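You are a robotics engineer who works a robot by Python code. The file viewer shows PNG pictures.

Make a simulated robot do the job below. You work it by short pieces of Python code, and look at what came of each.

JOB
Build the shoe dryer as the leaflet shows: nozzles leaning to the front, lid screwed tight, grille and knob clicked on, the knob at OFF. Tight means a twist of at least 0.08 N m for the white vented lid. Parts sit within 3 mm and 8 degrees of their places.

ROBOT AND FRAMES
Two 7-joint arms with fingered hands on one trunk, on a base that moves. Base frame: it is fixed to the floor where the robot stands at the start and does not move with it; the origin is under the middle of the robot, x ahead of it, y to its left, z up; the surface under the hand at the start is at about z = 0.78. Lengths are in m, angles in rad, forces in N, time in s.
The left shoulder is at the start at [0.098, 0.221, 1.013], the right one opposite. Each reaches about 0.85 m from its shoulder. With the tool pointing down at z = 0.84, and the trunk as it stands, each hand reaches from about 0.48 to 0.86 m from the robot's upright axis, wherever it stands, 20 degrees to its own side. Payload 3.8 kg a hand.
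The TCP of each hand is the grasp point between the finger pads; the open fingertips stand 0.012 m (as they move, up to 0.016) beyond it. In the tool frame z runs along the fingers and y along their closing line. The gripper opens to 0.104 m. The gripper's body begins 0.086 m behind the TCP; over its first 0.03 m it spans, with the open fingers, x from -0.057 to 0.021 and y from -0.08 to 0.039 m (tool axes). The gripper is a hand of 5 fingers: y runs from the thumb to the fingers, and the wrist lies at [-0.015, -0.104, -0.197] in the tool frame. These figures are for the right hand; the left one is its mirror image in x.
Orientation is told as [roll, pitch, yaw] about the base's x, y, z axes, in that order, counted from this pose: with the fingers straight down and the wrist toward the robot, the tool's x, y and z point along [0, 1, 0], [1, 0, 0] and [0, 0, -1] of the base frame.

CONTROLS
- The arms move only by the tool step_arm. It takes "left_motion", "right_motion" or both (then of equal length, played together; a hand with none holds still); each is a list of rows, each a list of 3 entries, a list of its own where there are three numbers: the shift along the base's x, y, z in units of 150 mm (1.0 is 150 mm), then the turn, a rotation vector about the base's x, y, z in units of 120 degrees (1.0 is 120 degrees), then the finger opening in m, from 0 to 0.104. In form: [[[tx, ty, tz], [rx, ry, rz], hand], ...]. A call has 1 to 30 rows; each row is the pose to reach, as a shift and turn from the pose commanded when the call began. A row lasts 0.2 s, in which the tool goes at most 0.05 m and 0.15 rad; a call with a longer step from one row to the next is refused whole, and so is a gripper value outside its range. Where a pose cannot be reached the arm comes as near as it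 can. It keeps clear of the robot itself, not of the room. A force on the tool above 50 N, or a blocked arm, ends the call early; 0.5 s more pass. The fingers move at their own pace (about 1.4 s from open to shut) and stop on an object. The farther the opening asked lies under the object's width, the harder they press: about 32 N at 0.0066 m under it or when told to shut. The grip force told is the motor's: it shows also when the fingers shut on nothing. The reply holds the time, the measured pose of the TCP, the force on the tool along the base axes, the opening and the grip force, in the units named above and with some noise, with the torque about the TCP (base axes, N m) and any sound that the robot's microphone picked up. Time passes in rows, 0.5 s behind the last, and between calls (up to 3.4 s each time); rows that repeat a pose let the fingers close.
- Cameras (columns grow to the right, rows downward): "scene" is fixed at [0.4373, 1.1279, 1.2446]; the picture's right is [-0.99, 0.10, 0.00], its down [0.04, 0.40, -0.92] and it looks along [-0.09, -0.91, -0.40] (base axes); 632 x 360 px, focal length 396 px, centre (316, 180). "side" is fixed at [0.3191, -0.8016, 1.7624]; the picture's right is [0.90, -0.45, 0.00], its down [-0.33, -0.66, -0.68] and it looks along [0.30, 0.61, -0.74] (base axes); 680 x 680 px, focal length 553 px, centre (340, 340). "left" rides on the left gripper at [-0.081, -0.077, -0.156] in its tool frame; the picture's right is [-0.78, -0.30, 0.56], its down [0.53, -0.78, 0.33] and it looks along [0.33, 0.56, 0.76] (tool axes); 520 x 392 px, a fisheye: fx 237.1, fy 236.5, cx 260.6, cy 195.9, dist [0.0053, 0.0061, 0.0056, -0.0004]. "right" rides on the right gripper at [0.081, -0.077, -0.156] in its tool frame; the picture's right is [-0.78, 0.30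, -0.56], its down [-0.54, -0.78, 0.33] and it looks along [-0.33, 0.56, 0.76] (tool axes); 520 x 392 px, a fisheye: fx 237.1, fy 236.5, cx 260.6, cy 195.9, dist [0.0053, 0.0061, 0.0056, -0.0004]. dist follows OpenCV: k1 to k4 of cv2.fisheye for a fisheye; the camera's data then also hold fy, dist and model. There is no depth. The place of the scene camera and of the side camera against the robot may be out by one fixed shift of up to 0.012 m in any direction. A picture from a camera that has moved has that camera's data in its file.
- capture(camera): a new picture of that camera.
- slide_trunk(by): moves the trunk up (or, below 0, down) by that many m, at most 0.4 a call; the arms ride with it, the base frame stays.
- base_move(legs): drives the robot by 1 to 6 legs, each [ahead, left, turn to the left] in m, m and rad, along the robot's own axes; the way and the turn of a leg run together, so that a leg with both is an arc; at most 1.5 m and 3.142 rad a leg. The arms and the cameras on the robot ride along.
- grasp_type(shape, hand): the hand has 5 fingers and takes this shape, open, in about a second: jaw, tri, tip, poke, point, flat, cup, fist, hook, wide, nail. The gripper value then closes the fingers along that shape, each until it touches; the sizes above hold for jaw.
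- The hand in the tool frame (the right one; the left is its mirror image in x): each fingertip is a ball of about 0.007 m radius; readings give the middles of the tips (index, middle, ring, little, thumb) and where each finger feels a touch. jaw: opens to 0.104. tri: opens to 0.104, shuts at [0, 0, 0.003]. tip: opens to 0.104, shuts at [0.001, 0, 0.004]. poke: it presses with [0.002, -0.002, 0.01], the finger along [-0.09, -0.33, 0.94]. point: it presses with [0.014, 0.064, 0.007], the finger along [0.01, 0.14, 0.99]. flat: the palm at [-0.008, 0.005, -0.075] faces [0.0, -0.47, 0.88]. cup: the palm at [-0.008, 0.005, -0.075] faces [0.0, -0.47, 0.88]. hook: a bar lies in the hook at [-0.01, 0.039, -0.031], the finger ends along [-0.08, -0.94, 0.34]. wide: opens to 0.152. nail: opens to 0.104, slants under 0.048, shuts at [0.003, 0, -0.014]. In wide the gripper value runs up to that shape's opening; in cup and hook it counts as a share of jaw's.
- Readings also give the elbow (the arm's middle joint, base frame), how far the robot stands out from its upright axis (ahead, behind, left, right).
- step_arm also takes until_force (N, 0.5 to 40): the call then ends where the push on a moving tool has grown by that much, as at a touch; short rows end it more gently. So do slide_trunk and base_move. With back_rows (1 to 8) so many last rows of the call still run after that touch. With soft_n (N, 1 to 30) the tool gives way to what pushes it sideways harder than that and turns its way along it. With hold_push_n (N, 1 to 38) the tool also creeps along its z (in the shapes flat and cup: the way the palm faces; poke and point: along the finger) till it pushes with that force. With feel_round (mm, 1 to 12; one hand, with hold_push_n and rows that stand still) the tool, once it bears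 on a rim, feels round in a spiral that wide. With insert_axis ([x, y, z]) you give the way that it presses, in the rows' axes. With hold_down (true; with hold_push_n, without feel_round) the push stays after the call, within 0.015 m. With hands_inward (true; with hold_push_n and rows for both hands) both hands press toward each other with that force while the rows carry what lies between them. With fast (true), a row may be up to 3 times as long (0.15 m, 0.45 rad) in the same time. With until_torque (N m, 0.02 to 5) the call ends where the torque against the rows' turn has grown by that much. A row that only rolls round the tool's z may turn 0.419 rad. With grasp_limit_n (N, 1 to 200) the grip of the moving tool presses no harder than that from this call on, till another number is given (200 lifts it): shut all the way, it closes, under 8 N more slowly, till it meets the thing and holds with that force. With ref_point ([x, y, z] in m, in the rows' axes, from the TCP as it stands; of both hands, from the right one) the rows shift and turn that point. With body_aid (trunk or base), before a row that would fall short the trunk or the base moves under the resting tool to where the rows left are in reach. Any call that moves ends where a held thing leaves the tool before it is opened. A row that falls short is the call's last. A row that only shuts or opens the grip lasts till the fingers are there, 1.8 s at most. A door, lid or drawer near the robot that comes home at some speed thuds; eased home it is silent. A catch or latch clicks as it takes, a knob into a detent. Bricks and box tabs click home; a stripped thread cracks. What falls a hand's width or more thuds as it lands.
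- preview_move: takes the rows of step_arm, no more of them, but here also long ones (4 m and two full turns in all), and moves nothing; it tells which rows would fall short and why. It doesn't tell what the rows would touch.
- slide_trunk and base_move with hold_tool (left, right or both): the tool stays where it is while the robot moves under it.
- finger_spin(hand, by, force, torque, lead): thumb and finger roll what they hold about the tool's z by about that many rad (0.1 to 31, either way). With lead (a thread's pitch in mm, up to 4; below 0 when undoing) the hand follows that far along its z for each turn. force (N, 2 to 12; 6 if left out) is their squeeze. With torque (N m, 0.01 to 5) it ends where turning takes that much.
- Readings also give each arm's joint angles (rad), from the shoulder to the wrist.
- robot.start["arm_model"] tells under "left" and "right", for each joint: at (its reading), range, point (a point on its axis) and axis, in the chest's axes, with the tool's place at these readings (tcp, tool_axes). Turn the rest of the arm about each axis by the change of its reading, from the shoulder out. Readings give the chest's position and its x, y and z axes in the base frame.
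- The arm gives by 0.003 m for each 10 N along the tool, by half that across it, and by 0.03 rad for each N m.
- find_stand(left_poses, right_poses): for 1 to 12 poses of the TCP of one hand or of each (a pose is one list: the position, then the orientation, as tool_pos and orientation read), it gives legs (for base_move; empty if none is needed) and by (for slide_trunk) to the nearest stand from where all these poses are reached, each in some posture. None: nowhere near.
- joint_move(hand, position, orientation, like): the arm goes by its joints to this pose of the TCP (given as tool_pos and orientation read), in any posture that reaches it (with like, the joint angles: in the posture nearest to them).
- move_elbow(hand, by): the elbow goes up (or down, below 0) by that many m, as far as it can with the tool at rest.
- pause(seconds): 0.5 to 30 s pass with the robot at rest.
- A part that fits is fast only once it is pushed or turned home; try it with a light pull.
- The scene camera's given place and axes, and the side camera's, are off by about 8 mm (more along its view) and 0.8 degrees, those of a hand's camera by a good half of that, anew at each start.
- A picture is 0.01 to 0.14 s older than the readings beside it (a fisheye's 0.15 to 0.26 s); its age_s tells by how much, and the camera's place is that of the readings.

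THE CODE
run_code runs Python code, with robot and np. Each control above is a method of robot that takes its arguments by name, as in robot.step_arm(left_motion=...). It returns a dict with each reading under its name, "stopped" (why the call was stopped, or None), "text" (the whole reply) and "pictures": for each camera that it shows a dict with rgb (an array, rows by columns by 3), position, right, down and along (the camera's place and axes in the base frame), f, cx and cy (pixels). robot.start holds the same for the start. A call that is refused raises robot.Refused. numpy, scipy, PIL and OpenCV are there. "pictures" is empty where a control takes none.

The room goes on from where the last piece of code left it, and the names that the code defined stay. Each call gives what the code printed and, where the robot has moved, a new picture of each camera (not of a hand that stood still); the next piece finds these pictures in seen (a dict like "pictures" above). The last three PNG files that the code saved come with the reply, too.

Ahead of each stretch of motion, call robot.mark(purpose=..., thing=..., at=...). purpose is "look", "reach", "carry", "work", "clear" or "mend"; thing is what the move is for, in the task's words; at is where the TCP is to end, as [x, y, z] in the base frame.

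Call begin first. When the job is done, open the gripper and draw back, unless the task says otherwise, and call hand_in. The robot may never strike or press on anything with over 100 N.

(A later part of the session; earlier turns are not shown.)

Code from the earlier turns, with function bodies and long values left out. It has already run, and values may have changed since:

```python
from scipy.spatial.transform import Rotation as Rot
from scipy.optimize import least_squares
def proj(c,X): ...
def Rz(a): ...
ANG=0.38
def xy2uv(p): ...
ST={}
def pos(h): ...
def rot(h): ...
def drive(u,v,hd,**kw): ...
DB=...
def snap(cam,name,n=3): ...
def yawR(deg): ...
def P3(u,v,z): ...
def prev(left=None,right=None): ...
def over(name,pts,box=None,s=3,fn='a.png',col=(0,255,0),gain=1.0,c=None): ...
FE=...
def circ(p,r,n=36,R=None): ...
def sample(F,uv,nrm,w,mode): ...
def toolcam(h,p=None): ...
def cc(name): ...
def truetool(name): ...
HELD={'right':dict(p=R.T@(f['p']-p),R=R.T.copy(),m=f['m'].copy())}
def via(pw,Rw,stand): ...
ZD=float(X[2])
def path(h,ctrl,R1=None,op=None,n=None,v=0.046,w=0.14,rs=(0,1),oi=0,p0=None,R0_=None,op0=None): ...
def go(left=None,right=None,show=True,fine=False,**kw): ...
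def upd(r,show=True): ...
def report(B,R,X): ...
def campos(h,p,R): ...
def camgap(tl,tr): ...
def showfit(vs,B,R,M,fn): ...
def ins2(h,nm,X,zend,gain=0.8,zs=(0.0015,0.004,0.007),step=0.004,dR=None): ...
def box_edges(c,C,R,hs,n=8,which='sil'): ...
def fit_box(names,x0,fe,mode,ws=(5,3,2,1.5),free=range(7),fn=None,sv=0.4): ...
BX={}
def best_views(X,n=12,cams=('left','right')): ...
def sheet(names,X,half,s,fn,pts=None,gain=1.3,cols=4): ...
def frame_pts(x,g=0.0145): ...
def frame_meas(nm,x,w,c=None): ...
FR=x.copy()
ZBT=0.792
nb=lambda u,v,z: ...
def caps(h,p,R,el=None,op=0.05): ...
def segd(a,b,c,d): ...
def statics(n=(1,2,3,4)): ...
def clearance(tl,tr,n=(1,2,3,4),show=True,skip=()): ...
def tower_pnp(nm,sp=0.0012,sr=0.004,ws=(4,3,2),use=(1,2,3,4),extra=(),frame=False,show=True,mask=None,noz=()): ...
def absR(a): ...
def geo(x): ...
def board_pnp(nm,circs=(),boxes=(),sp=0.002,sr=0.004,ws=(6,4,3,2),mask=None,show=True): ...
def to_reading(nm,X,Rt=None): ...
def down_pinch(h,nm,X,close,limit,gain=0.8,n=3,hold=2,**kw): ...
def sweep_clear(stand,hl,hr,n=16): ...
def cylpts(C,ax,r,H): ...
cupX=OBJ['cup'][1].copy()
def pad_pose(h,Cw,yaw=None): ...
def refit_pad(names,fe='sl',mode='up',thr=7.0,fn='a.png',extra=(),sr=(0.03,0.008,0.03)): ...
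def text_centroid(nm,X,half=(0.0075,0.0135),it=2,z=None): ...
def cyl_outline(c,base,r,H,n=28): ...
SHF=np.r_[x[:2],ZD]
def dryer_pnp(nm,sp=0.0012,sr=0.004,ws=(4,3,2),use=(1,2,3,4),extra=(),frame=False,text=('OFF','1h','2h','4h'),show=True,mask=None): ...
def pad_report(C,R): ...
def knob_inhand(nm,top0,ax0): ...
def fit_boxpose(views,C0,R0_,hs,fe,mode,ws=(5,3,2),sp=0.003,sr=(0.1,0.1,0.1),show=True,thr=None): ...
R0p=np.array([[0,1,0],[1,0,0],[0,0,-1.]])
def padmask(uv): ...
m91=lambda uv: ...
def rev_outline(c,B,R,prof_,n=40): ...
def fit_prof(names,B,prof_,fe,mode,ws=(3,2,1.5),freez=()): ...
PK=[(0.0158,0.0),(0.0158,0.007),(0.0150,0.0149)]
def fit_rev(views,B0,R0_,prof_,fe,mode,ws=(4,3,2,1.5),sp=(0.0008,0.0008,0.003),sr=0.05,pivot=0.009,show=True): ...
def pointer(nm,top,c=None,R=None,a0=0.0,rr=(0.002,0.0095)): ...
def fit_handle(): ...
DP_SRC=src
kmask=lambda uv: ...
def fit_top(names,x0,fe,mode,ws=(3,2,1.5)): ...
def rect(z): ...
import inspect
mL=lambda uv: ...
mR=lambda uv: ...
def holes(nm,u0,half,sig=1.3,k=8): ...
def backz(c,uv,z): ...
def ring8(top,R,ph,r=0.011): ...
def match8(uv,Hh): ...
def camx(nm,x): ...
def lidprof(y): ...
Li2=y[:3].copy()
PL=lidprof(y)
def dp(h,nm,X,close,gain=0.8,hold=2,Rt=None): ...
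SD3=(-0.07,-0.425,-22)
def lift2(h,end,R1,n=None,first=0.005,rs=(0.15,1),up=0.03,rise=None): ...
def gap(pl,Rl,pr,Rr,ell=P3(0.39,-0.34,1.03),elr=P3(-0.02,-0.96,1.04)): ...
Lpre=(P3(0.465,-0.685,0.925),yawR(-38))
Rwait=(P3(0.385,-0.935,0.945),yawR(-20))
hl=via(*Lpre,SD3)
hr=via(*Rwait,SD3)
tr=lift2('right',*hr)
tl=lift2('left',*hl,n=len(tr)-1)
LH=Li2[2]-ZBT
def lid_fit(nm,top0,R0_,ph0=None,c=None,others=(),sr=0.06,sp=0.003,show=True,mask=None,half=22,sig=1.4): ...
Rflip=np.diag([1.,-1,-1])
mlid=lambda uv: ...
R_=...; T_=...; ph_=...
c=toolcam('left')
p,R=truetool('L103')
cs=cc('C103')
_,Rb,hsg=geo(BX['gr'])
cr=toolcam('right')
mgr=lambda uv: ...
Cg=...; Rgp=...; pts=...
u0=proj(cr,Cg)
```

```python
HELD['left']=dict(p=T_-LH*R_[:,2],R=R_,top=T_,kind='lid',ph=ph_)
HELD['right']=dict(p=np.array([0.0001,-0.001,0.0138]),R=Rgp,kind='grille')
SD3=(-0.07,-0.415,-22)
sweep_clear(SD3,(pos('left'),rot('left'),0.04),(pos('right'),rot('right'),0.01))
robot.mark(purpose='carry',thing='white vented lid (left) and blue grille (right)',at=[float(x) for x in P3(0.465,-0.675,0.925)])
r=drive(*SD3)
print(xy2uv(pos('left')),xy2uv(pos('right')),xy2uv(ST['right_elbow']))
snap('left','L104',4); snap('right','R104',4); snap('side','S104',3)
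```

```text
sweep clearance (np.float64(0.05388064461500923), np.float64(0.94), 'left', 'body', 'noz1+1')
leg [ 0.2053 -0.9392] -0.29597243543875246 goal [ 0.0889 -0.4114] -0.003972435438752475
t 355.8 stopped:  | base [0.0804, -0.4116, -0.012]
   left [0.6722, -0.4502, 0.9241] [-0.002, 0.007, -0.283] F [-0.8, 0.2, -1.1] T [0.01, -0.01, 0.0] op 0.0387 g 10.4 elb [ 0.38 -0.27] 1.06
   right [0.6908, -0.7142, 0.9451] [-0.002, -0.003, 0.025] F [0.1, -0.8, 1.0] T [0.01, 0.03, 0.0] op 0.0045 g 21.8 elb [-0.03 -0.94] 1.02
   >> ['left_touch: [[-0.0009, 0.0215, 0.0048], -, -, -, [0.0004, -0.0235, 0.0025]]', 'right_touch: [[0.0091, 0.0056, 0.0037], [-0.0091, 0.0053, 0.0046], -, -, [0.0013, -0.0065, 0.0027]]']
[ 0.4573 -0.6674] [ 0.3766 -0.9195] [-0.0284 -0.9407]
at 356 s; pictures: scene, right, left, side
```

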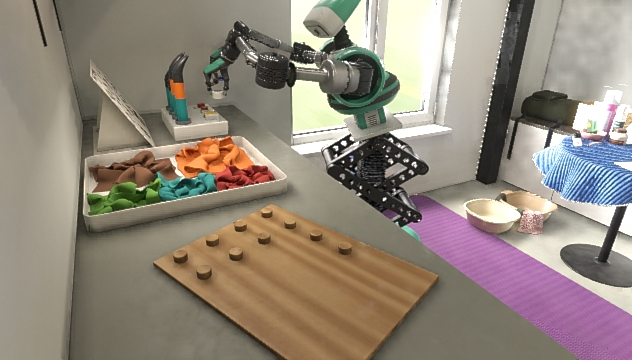

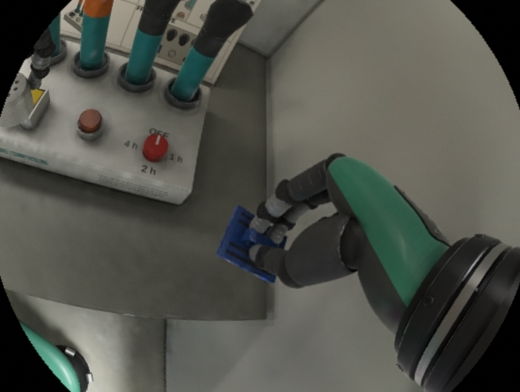

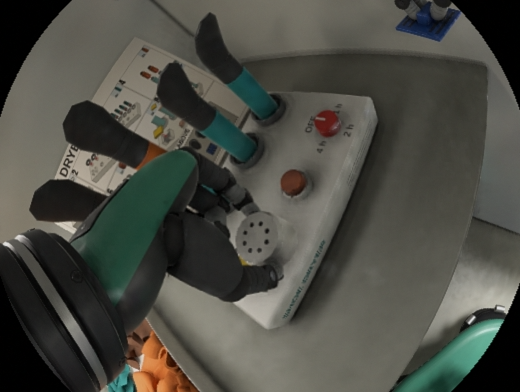

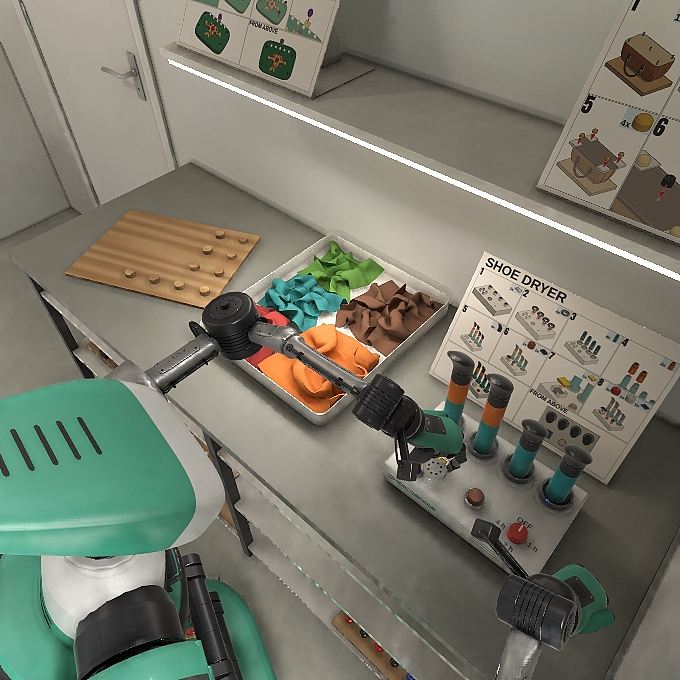

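```python
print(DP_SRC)
o=dryer_pnp('L104',use=(3,4),text=('4h','2h'),force=True)
o=dryer_pnp('R104',use=(2,3,4),text=('4h','2h','1h','OFF'),force=True)
T_,R_,ph_,pts=lid_fit('L104',HELD['left']['top'],HELD['left']['R'],mask=lambda uv:uv[:,0]<0)
for nm,fn in(('L104','a.png'),('R104','b.png')):
    u0=proj(cc(nm),(cupX+SHF)/2)
    over(nm,[circ(cupX,0.018,50)[0],circ(cupX+[0,0,0.0095],0.013,40)[0],circ(np.r_[cupX[:2],ZD],0.018,50)[0],rev_outline(cc(nm),SHF+[0,0,0.0007],Rz(ANG),PK,n=60)[0]],(u0[0]-65,u0[1]-60,u0[0]+65,u0[1]+60),7,fn,gain=1.5)
```

```text
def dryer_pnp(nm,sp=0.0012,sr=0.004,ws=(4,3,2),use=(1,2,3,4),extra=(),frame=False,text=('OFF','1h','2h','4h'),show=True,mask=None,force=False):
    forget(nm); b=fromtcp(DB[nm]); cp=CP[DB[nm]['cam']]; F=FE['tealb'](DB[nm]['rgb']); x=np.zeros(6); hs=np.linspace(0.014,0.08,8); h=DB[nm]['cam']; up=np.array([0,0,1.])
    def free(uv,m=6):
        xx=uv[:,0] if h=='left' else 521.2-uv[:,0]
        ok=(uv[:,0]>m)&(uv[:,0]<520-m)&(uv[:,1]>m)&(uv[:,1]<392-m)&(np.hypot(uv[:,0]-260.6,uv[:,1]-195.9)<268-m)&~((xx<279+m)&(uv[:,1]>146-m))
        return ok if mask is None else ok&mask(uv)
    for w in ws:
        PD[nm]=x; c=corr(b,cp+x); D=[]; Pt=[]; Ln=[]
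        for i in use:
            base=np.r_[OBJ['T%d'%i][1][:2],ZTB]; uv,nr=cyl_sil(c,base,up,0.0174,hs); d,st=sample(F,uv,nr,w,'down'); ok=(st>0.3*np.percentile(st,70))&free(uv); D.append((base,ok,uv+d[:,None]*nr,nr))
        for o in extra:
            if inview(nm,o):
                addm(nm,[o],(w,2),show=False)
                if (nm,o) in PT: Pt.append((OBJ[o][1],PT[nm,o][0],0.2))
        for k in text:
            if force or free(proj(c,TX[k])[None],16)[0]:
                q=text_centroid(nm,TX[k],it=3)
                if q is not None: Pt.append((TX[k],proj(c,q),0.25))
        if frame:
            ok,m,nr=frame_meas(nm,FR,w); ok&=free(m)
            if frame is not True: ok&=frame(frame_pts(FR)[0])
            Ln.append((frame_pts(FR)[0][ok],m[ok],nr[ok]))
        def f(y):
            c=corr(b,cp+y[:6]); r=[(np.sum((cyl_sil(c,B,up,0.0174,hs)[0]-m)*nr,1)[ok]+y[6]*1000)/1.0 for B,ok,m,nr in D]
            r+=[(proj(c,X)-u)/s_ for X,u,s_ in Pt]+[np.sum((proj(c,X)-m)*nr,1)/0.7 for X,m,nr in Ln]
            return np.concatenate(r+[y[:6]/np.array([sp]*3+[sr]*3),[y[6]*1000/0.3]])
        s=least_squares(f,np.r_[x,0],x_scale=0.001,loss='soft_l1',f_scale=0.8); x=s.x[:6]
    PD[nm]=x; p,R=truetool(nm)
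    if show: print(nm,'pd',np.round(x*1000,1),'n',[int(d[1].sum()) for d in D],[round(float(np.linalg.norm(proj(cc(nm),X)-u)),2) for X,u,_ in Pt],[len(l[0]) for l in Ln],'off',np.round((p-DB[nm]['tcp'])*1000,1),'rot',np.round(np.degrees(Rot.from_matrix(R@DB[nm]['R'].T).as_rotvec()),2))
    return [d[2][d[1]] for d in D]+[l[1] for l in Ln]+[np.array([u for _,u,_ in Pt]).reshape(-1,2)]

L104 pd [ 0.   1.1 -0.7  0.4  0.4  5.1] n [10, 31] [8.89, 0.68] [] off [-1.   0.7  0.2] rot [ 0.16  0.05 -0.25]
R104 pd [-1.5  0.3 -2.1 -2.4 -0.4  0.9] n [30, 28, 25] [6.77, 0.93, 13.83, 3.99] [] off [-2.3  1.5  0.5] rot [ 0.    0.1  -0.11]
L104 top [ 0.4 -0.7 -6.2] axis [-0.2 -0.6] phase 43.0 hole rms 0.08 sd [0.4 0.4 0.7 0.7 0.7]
at 356 s; pictures: a.png, b.png
```

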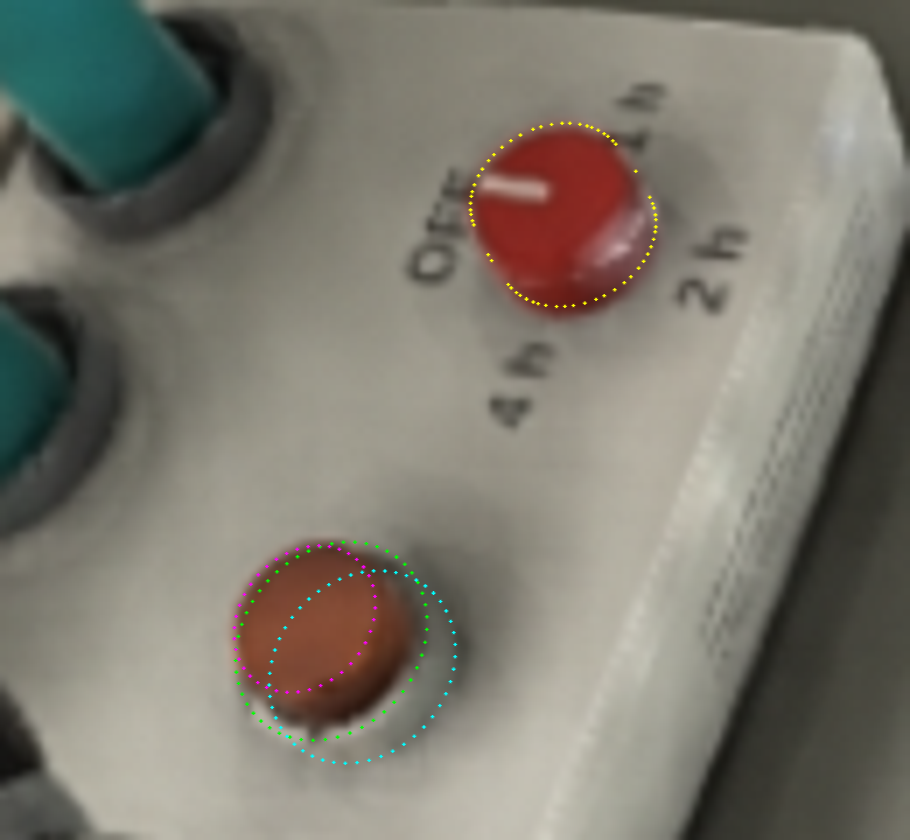

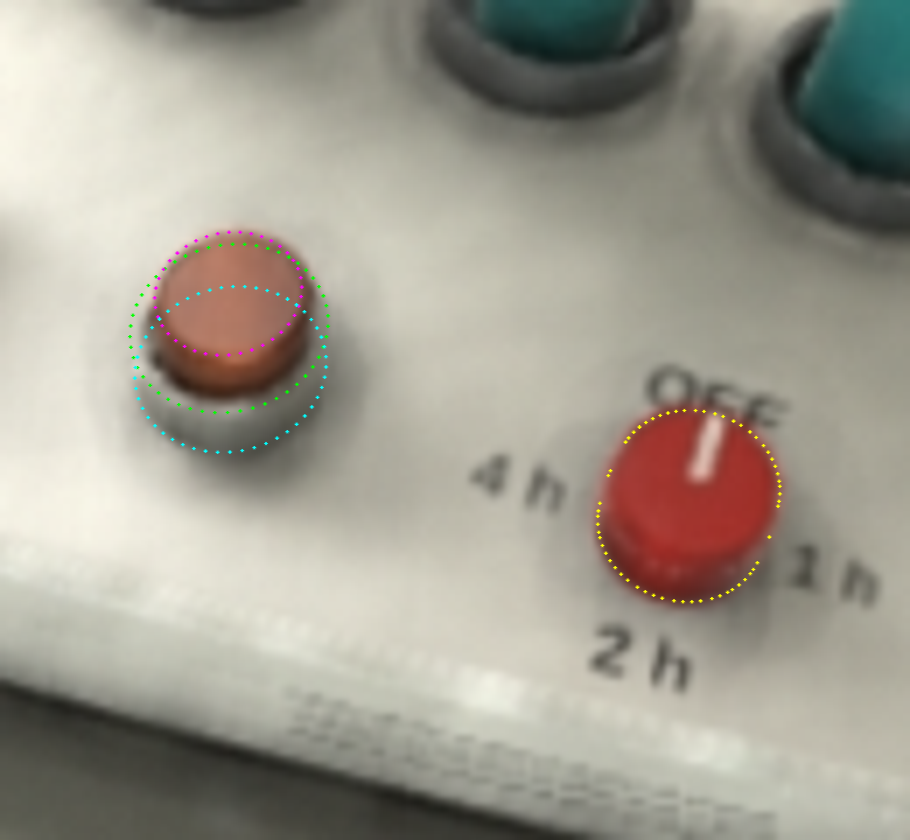

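```python
src=DP_SRC.replace("def dryer_pnp(","def dryer_pnp2(").replace("text=('OFF','1h','2h','4h')","text=('2h',),knob=True")
src=src.replace("        def f(y):","""        Kb=SHF+[0,0,0.0007]; ku,kn=rev_outline(c,Kb,np.eye(3),PK2,n=40); kd,ks=sample(FE['rd2'](DB[nm]['rgb']),ku,kn,w,KMODE); kok=(ks>0.3*np.percentile(ks,70))&free(ku,2)&knob; km=ku+kd[:,None]*kn
        def f(y):""")
src=src.replace("            return np.concatenate(r+[y[:6]/np.array([sp]*3+[sr]*3),[y[6]*1000/0.3]])","            r+=[(np.sum((rev_outline(c,Kb,np.eye(3),PK2,n=40)[0]-km)*kn,1)[kok]+y[7]*1000)/0.7]\n            return np.concatenate(r+[y[:6]/np.array([sp]*3+[sr]*3),y[6:8]*1000/0.3])")
src=src.replace("s=least_squares(f,np.r_[x,0],x_scale","s=least_squares(f,np.r_[x,0,0],jac=lambda y:np.stack([(f(y+e)-f(y-e))/2e-5 for e in np.eye(8)*1e-5],1),x_scale")
src=src.replace("    return [d[2][d[1]] for d in D]+","    if show: print('   knob n',int(kok.sum()),'bias %.2f'%(s.x[7]*1000))\n    return [km[kok]]+[d[2][d[1]] for d in D]+")
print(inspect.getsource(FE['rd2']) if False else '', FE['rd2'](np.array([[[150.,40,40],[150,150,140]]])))
PK2=PK; KMODE='down' if FE['rd2'](np.array([[[150.,40,40]]]))[0,0]>FE['rd2'](np.array([[[150.,150,140]]]))[0,0] else 'up'
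DP2_SRC=src; exec(src)
o1=dryer_pnp2('L104',use=(3,4),force=True); o2=dryer_pnp2('R104',use=(2,3,4),force=True); o3=dryer_pnp2('R98',force=True,frame=True)
for nm,fn,o in(('L104','a.png',o1),('R104','b.png',o2),('R98','c.png',o3)):
    u0=proj(cc(nm),(cupX+SHF)/2)
    over(nm,[circ(cupX,0.018,50)[0],circ(cupX+[0,0,0.0095],0.013,40)[0],circ(np.r_[cupX[:2],ZD],0.018,50)[0],rev_outline(cc(nm),SHF+[0,0,0.0007],Rz(ANG),PK,n=60)[0],np.vstack(o)],(u0[0]-65,u0[1]-60,u0[0]+65,u0[1]+60),7,fn,gain=1.5)
```

```text
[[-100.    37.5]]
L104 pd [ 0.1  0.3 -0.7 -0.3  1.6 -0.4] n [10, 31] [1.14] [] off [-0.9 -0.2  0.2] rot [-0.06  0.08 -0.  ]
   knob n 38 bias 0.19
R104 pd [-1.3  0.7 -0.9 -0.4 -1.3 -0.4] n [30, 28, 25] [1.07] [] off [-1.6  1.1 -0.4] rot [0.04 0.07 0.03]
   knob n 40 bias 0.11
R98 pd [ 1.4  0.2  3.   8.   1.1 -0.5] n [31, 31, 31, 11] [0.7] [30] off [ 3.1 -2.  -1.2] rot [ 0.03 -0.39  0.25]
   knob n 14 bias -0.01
at 356 s; pictures: a.png, b.png, c.png
```

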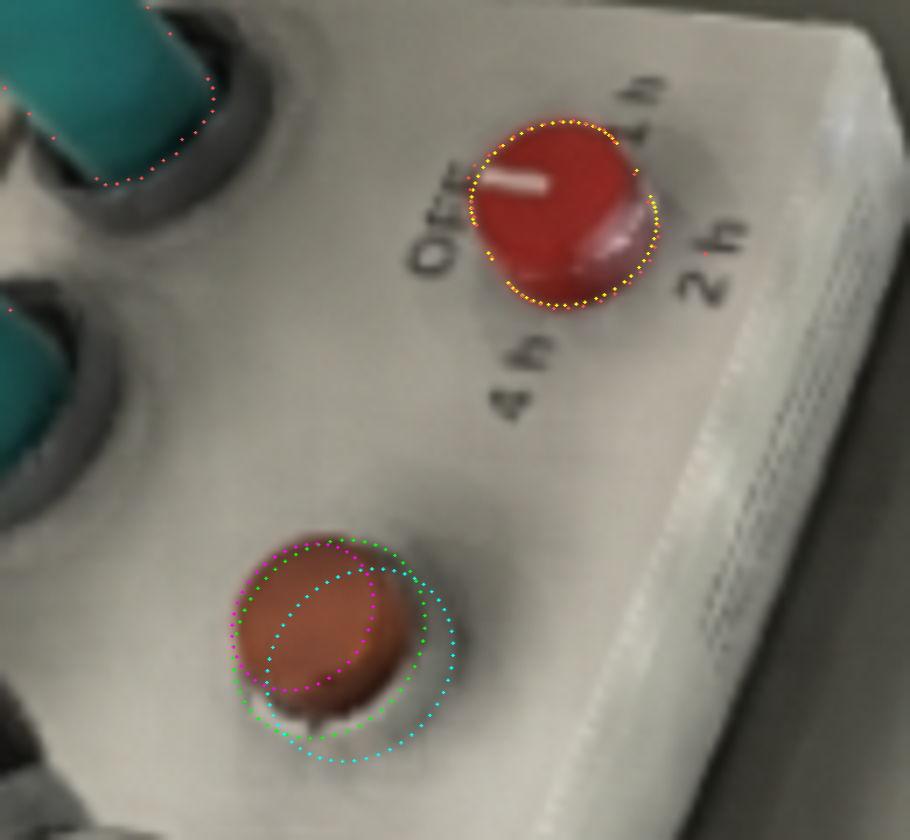

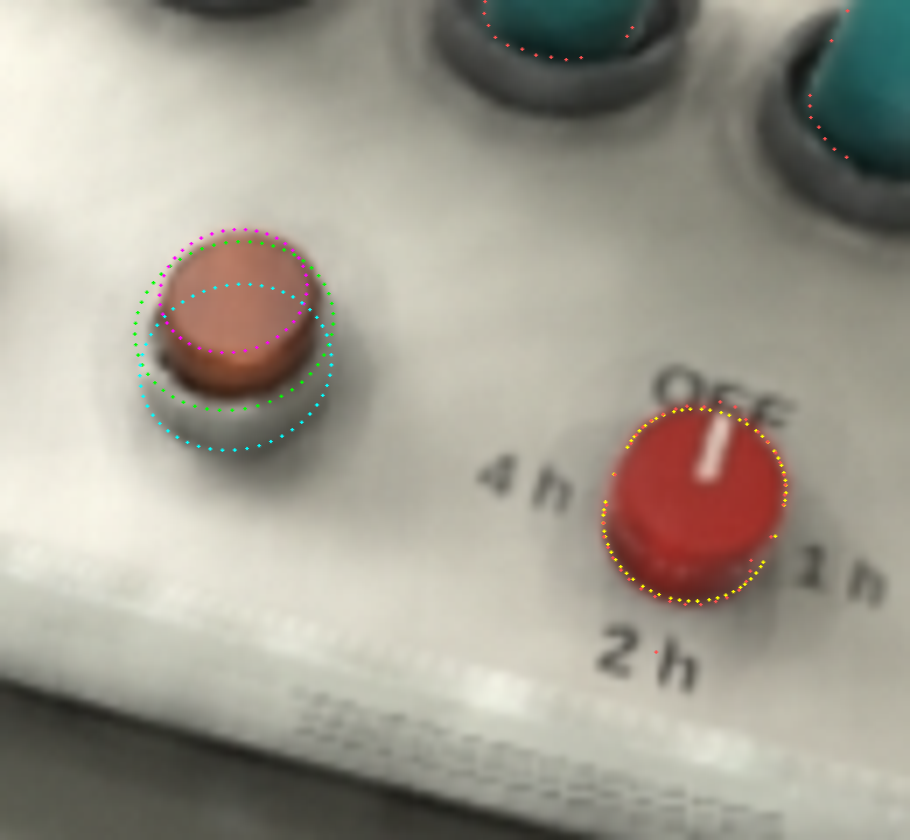

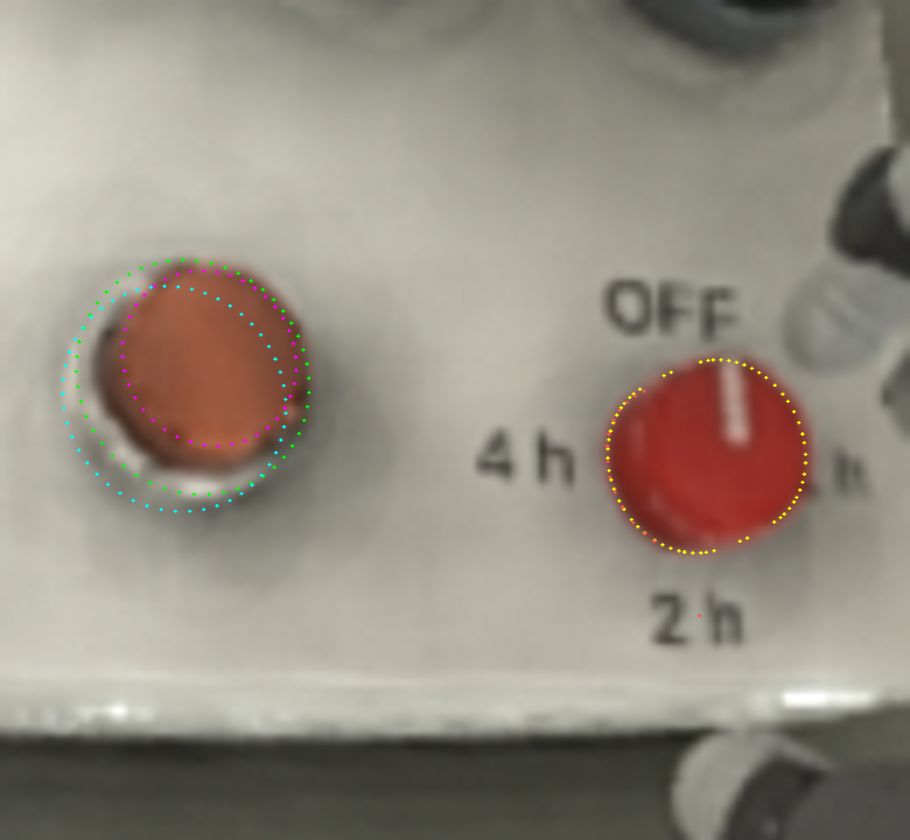

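```python
HELD['left'].update(top=np.array([0,-0.0011,-0.0072]),p=np.array([0,-0.0011,0.0201]),R=Rflip.copy())
Rt=yawR(-32); Xt=np.r_[cupX[:2],0.861]-Rt@HELD['left']['p']
pl,Rl=to_reading('L104',Xt,Rt)
tl=path('left',[np.r_[pl[:2],0.922],pl],Rl,n=7,rs=(0,0.7))
print([(np.round(xy2uv(t[0]),3),round(t[0][2],3)) for t in tl])
clearance(tl,None); prev(tl,None)
robot.mark(purpose='carry',thing='white vented lid',at=[float(x) for x in pl])
r=go(tl,None)
snap('left','L105',4); snap('right','R105',4); snap('side','S105',3)
o1=dryer_pnp2('L105',use=(3,4),force=True); o2=dryer_pnp2('R105',use=(3,4),force=True)
T_,R_,ph_,pts=lid_fit('L105',HELD['left']['top'],HELD['left']['R'],mask=lambda uv:uv[:,0]<0,sp=0.0006,sr=0.015)
p,R=truetool('L105'); Bl=p+R@(T_-LH*R_[:,2]); print('lid bottom - cup rim (u,v,z)',np.round(Rz(ANG).T@(Bl-cupX)*1000,1))
for nm,fn,o in(('L105','a.png',o1),('R105','b.png',o2)):
    u0=proj(cc(nm),(cupX+SHF)/2+[0,0,0.01])
    over(nm,[circ(cupX,0.018,50)[0],rev_outline(cc(nm),Bl,R@R_,PL,n=80)[0],circ(np.r_[cupX[:2],ZD],0.018,50)[0],rev_outline(cc(nm),SHF+[0,0,0.0007],Rz(ANG),PK,n=60)[0],np.vstack(o)],(u0[0]-80,u0[1]-80,u0[0]+70,u0[1]+85),6,fn,gain=1.5)
```

```text
[(array([ 0.462, -0.674]), np.float64(0.924)), (array([ 0.474, -0.693]), np.float64(0.921)), (array([ 0.487, -0.711]), np.float64(0.916)), (array([ 0.497, -0.726]), np.float64(0.904)), (array([ 0.502, -0.733]), np.float64(0.891)), (array([ 0.503, -0.734]), np.float64(0.883)), (array([ 0.503, -0.734]), np.float64(0.881))]
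clear arms 0.042 (3, 'cam', 'cam') [79, 61, 48, 41, 45, 48, 49]
clear left 0.035 (6, 'knuck', 'tower2') [71, 60, 46, 37, 35, 35, 35]
clear right 0.158 (0, 'knuck', 'noz4-1') [158, 158, 158, 158, 158, 158, 158]
preview 7 every row is in reach
left fingertips at the last pose, as now bent (base frame): [[0.764, -0.5, 0.877], [0.739, -0.486, 0.94], [0.74, -0.47, 0.947], [0.74, -0.458, 0.951], [0.711, -0.49, 0.878]]
t 357.4 stopped:  | base [0.0804, -0.4114, -0.012]
   left [0.7412, -0.4975, 0.8819] [0.001, -0.005, -0.18] F [-0.2, 0.6, 1.1] T [0.0, 0.01, 0.03] op 0.0387 g 10.1 elb [ 0.37 -0.34] 1.04
   right [0.6906, -0.7137, 0.9455] [0.0, -0.003, 0.024] F [-1.0, -0.1, 0.4] T [-0.02, -0.03, -0.02] op 0.0045 g 22.1 elb [-0.03 -0.94] 1.02
   >> ['left_touch: [[-0.0006, 0.021, 0.0046], -, -, -, [0.0003, -0.0234, 0.0031]]', 'right_touch: [[0.0092, 0.0047, 0.0039], [-0.0083, 0.0051, 0.0041], -, -, [0.0012, -0.0071, 0.0028]]']
   err left [ 2.1 -2.2  1. ] [-0.05 -0.21 -0.09]
L105 pd [ 0.5  0.5 -0.6 -0.3  1.9  1.1] n [0, 22] [1.19] [] off [-1.1 -0.4 -0.1] rot [-0.03  0.1  -0.07]
   knob n 39 bias 0.35
R105 pd [-1.1  0.2  0.  -2.   0.2 -6.2] n [22, 26] [0.86] [] off [-0.7  0.4 -0.7] rot [-0.25  0.19  0.2 ]
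   knob n 40 bias 0.08
L105 top [-0.  -1.  -6.9] axis [ 0.1 -0.1] phase 42.9 hole rms 0.07 sd [0.3 0.2 0.5 0.5 0.4]
lid bottom - cup rim (u,v,z) [ 1.  -3.1 14.7]
at 357 s; pictures: scene, left, side, a.png, b.png
```

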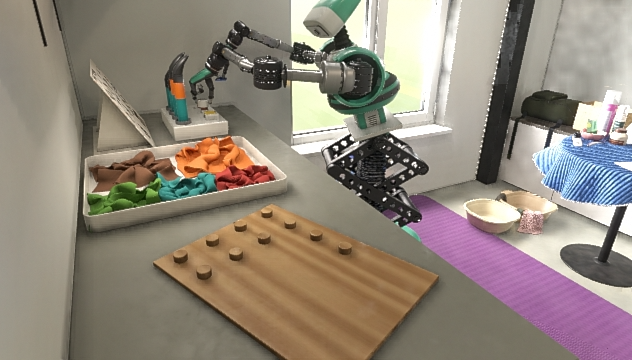

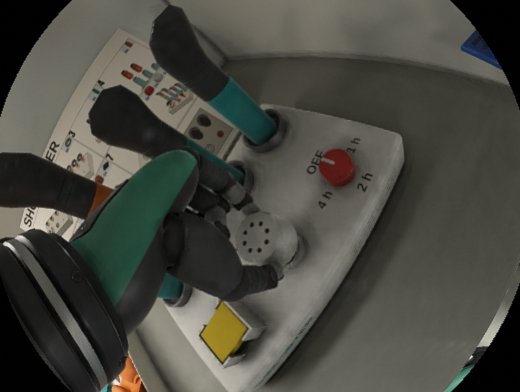

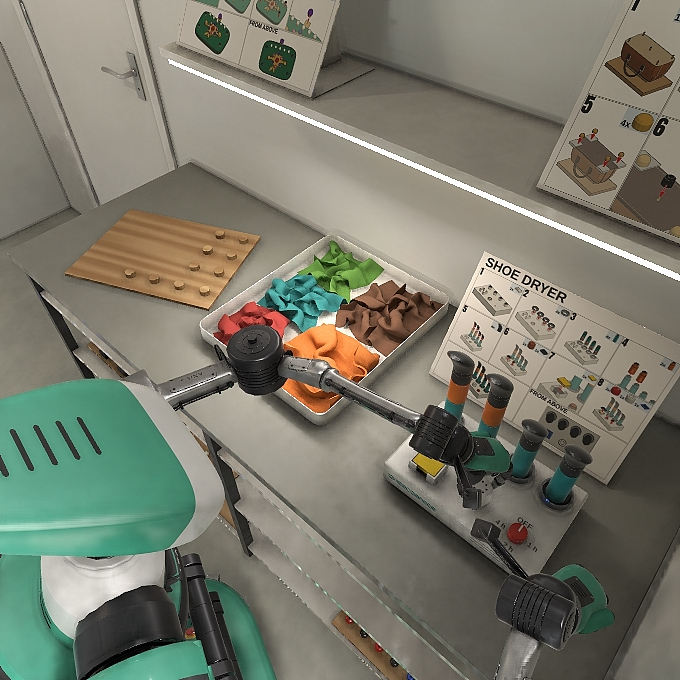

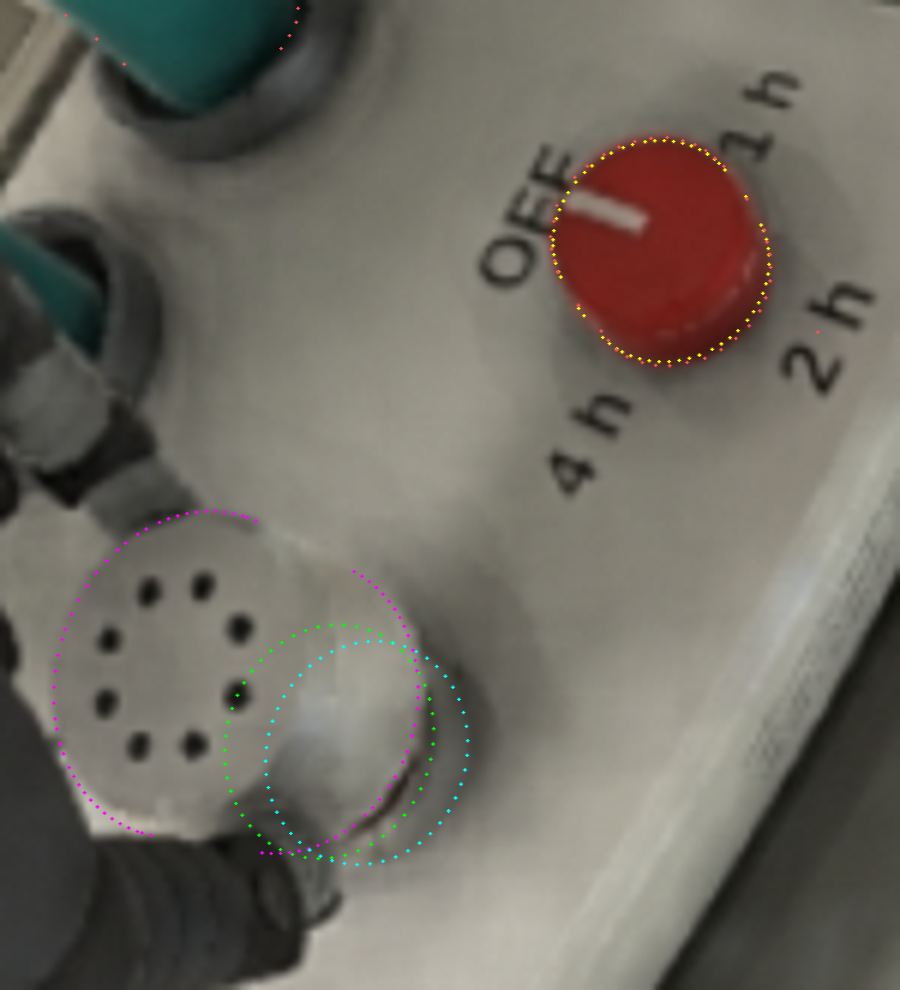

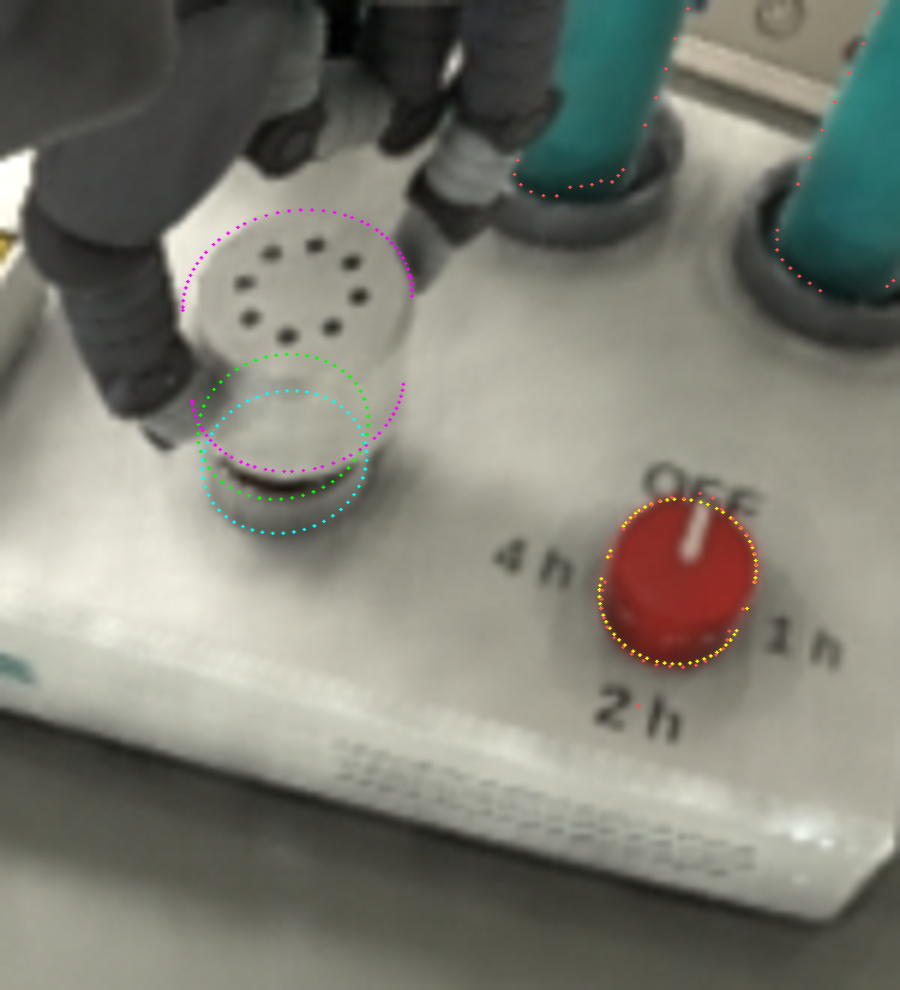

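```python
o1=dryer_pnp2('L105',use=(4,),force=True,text=('2h',),frame=True,mask=None); o2=dryer_pnp2('R105',use=(4,3),force=True,sr=0.003)
def lid_world(pics,guess,R0_=np.eye(3),tilt=False,show=True):
    cs=[cc(n) for n,_,_ in pics]; Hs=[holes(n,proj(c,guess),hf,sg) for (n,hf,sg),c in zip(pics,cs)]
    ph=min(np.radians(np.arange(0,45,1.5)),key=lambda a:np.sum(np.min(np.linalg.norm((proj(cs[0],ring8(guess,R0_,a))-proj(cs[0],guess))[:,None]-(Hs[0][None,:,:2]-Hs[0][:,:2].mean(0)),axis=2),1)))
    Hm=[]
    for c,Hh in zip(cs,Hs):
        uv=proj(c,ring8(guess,R0_,ph)); Hm.append(match8(uv-uv.mean(0)+np.median(Hh[:,:2],0)*0+Hh[:,:2].mean(0),Hh))
    n=len(cs)
    def f(y):
        R=Rot.from_rotvec([y[4],y[5],0]).as_matrix()@R0_; S_=y[6:].reshape(n,2)*1000
        return np.concatenate([(proj(c,ring8(y[:3],R,y[3]))+S_[k]-h).ravel()/0.12 for k,(c,h) in enumerate(zip(cs,Hm))]+[S_.ravel()/0.4,y[4:6]/0.1,(y[:3]-guess)/0.01])
    s=least_squares(f,np.r_[guess,ph,0,0,np.zeros(2*n)],x_scale=0.001,loss='soft_l1',f_scale=1.0); y=s.x; Cv=np.linalg.inv(s.jac.T@s.jac)
    if show: print('lid top - cup (u,v,z)',np.round(Rz(ANG).T@(y[:3]-cupX)*1000,1),'z %.4f'%y[2],'phase %.1f'%(np.degrees(y[3])%45),'tilt',np.round(np.degrees(y[4:6]),1),'rms %.2f'%(np.std(s.fun[:16*n])*0.12),'shift',np.round(y[6:]*1000,1),'sd',np.round(np.sqrt(np.diag(Cv))[:6]*[1e3,1e3,1e3,57,57,57],1))
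    return y[:6]
p,R=truetool('L105'); g=p+R@T_; print('own',np.round(Rz(ANG).T@(g-cupX)*1000,1))
y=lid_world([('L105',22,1.4),('R105',14,1.0)],g)
u0=proj(cc('L105'),np.r_[FR[:2],FR[5]]); over('L105',[frame_pts(FR)[0],np.vstack(o1)],(u0[0]-60,u0[1]-60,u0[0]+60,u0[1]+55),7,'a.png',gain=1.5)
```

```text
L105 pd [ 0.5  0.5 -0.6 -0.3  1.9  1.1] n [22] [1.19] [0] off [-1.1 -0.4 -0.1] rot [-0.03  0.1  -0.07]
   knob n 39 bias 0.35
R105 pd [-1.1  0.5  0.  -1.2 -0.1 -5.4] n [26, 22] [0.87] [] off [-0.8  0.3 -0.7] rot [-0.19  0.15  0.2 ]
   knob n 40 bias 0.09
own [ 0.9 -2.9 42. ]
lid top - cup (u,v,z) [ 1.  -3.1 41.5] z 0.8882 phase 32.4 tilt [-0.4 -0.7] rms 0.06 shift [-0.3  0.1  0.4  0.5] sd [0.5 0.5 0.7 0.2 0.5 0.5]
at 357 s; pictures: a.png
```

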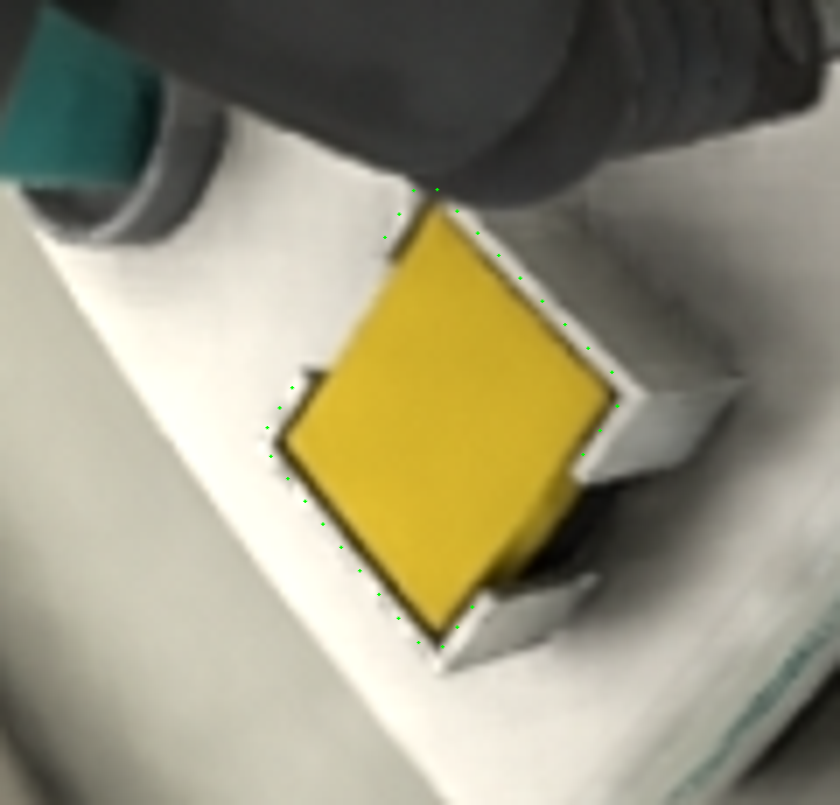

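```python
tr_=ins2('left','L105',cupX,ZD+0.001,gain=0.8,dR=Rot.from_rotvec([0.001,0.003,0]).as_matrix())
print([np.round(t[0],4) for t in tr_])
robot.mark(purpose='carry',thing='white vented lid',at=[float(x) for x in tr_[-1][0]])
r=go(tr_,None,fine=True,until_force=4)
snap('left','L106',4); snap('right','R106',4)
def lidcheck(nl,nr,fnl='a.png',fnr='b.png',guess=None):
    o1=dryer_pnp2(nl,use=(4,),force=True,show=False); o2=dryer_pnp2(nr,use=(4,3),force=True,sr=0.003,show=False)
    p,R=truetool(nl); g=p+R@HELD['left']['top'] if guess is None else guess
    print('tool-cup',np.round(Rz(ANG).T@(p-cupX)*1000,1),'off',np.round((p-DB[nl]['tcp'])*1000,1))
    y=lid_world([(nl,22,1.4),(nr,14,1.0)],g); Rl=Rot.from_rotvec([y[4],y[5],0]).as_matrix()
    for nm,fn,o in((nl,fnl,o1),(nr,fnr,o2)):
        u0=proj(cc(nm),cupX+[0,0,0.01]); hf=55 if nm[0]=='L' else 40
        over(nm,[circ(np.r_[cupX[:2],ZD],0.018,50)[0],rev_outline(cc(nm),y[:3]-LH*Rl[:,2],Rl,PL,n=60)[0],ring8(y[:3],Rl,y[3])],(u0[0]-hf,u0[1]-hf,u0[0]+hf,u0[1]+hf),400/hf,fn,gain=1.5)
    return y
y=lidcheck('L106','R106')
```

```text
offset [ -1.5   1.9 -12. ] drop 0.0264
[array([ 0.7402, -0.4962,  0.8804]), array([ 0.7397, -0.4956,  0.8779]), array([ 0.7397, -0.4956,  0.8749]), array([ 0.7397, -0.4956,  0.871 ]), array([ 0.7397, -0.4956,  0.8671]), array([ 0.7397, -0.4956,  0.8633]), array([ 0.7397, -0.4956,  0.8594]), array([ 0.7397, -0.4956,  0.8555])]
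t 359.6 stopped: stopped in row 8 (left hand): the force on the tool changed by as much as was asked; the commanded pose now li | base [0.0804, -0.4115, -0.012]
   left [0.7384, -0.4943, 0.8634] [0.001, -0.006, -0.18] F [0.1, -2.3, 0.6] T [-0.03, 0.0, 0.0] op 0.0373 g 9.8 elb [ 0.37 -0.34] 1.04
   right [0.6904, -0.7139, 0.9455] [-0.003, -0.002, 0.024] F [0.8, -0.5, -0.1] T [0.0, 0.01, 0.01] op 0.0045 g 22.2 elb [-0.03 -0.94] 1.02
   >> ['left_touch: [[-0.0011, 0.0213, 0.0042], -, -, -, [0.0008, -0.0223, 0.003]]', 'right_touch: [[0.0085, 0.0043, 0.0042], [-0.0081, 0.0051, 0.0036], -, -, [0.0009, -0.0071, 0.0031]]']
   err left [-1.3  1.3  7.9] [-0.07 -0.23 -0.  ]
tool-cup [-0.3 -0.4 15.4] off [-1.4 -1.5 -1.3]
lid top - cup (u,v,z) [-0.1 -0.3 21.7] z 0.8683 phase 32.0 tilt [-0.  -0.1] rms 0.08 shift [-0.2 -0.1 -0.1  0.3] sd [0.5 0.4 0.7 0.3 0.5 0.5]
at 360 s; pictures: scene, left, side, a.png, b.png
```

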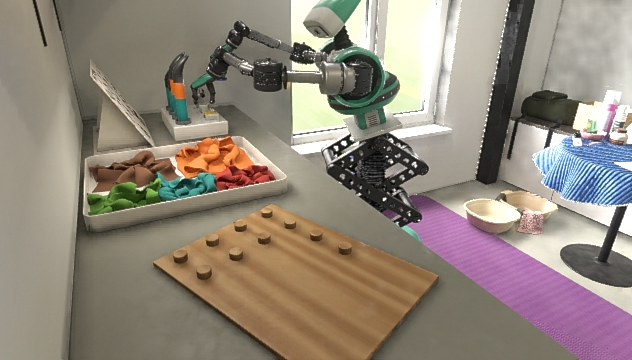

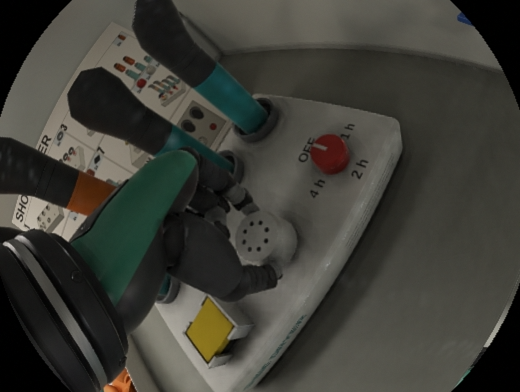

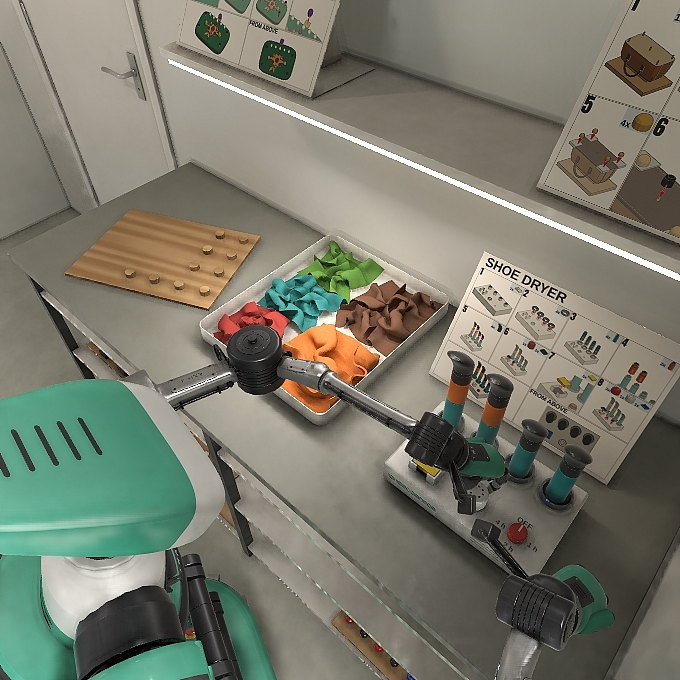

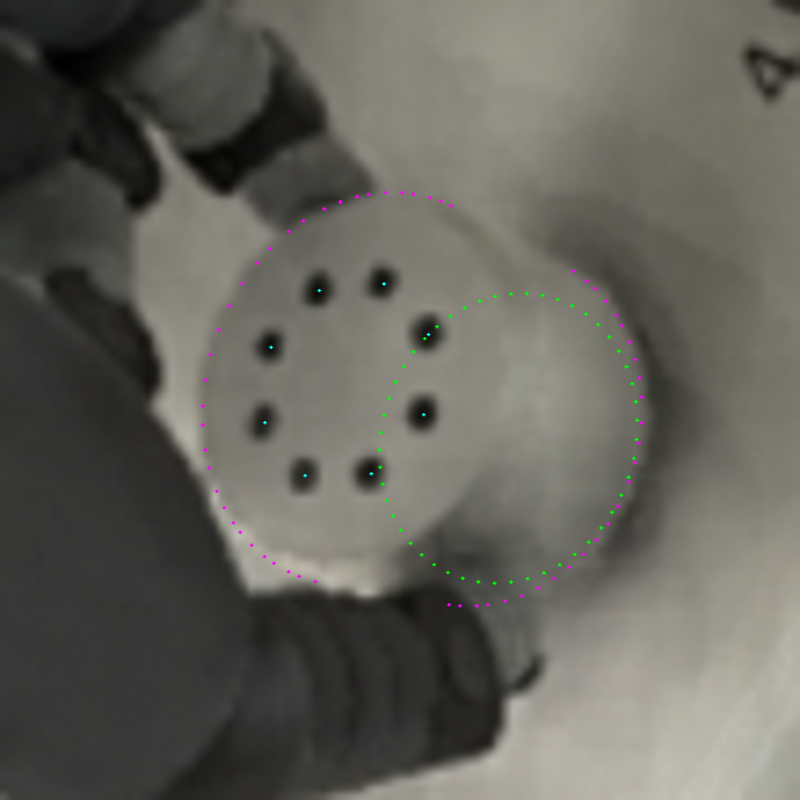

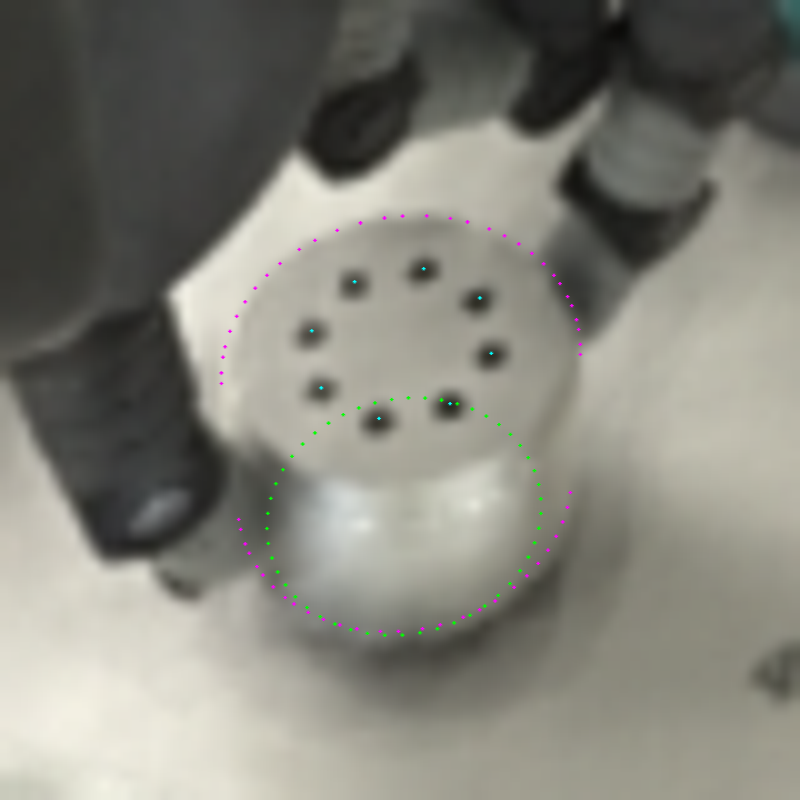

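```python
robot.mark(purpose='work',thing='white vented lid (screw tight)',at=[float(x) for x in pos('left')-[0,0,0.004]])
r=robot.finger_spin(hand='left',by=12.0,force=8,torque=0.12,lead=3.0)
upd(r); print(r['text'])
```

```text
t 387.8 stopped: the twist at the wrist rose to the torque asked for | base [0.0804, -0.4114, -0.012]
   left [0.7383, -0.493, 0.8566] [0.001, -0.005, -0.18] F [-0.5, 0.5, -0.5] T [-0.01, 0.0, 0.01] op 0.0391 g 0.1 elb [ 0.37 -0.34] 1.03
   right [0.6894, -0.7132, 0.9452] [-0.001, -0.001, 0.027] F [0.4, 0.4, 0.3] T [0.03, -0.03, -0.04] op 0.0046 g 22.0 elb [-0.03 -0.94] 1.02
   >> ['right_touch: [[0.0087, 0.004, 0.0045], [-0.0113, 0.0039, 0.0046], -, -, [0.0003, -0.0077, 0.003]]', 'fingers rolled: 9.268', 'strokes: 14', 'stopped: the twist at the wrist rose to the torque asked for']
time: 387.8
left_tool_pos: [0.7383, -0.493, 0.8566]
left_orientation: [0.001, -0.005, -0.18]
left_ft_force: [-0.5, 0.5, -0.5]
left_torque: [-0.01, 0.0, 0.01]
left_opening: 0.0391
left_finger_force: 0.1
left_shape: tip
left_fingertips: [[-0.0111, 0.0281, 0.0051], [0.0087, -0.002, -0.0516], [0.0248, -0.0054, -0.059], [0.037, -0.006, -0.0643], [0.0098, -0.0296, 0.0031]]
left_joint angles: [1.908, 0.147, -1.51, 1.258, 1.042, -1.269, 1.009]
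left_elbow: [0.4665, -0.1764, 1.0309]
right_tool_pos: [0.6894, -0.7132, 0.9452]
right_orientation: [-0.001, -0.001, 0.027]
right_ft_force: [0.4, 0.4, 0.3]
right_torque: [0.03, -0.03, -0.04]
right_opening: 0.0046
right_finger_force: 22.0
right_shape: tri
right_fingertips: [[0.0083, 0.008, 0.0038], [-0.0122, 0.0077, 0.0038], [-0.0253, -0.0036, -0.0665], [-0.0366, -0.0068, -0.0707], [-0.0006, -0.0119, 0.0031]]
right_touch: [[0.0087, 0.004, 0.0045], [-0.0113, 0.0039, 0.0046], -, -, [0.0003, -0.0077, 0.003]]
right_joint angles: [1.806, 1.122, -1.138, 1.752, -1.883, 1.395, -2.583]
right_elbow: [0.3214, -0.885, 1.0243]
trunk travel left (down, up): [-0.115, 0.341]
robot x, y, heading: [0.0804, -0.4114, -0.012]
stands out: [0.711, 0.362, 0.327, 0.545]
chest position: [0.1368, -0.4082, 1.0309]
chest axes: [[0.9542, -0.0109, -0.2989], [0.0114, 0.9999, 0.0001], [0.2989, -0.0035, 0.9543]]
fingers rolled: 9.268
strokes: 14
stopped: the twist at the wrist rose to the torque asked for
at 388 s; pictures: scene, left, side
```

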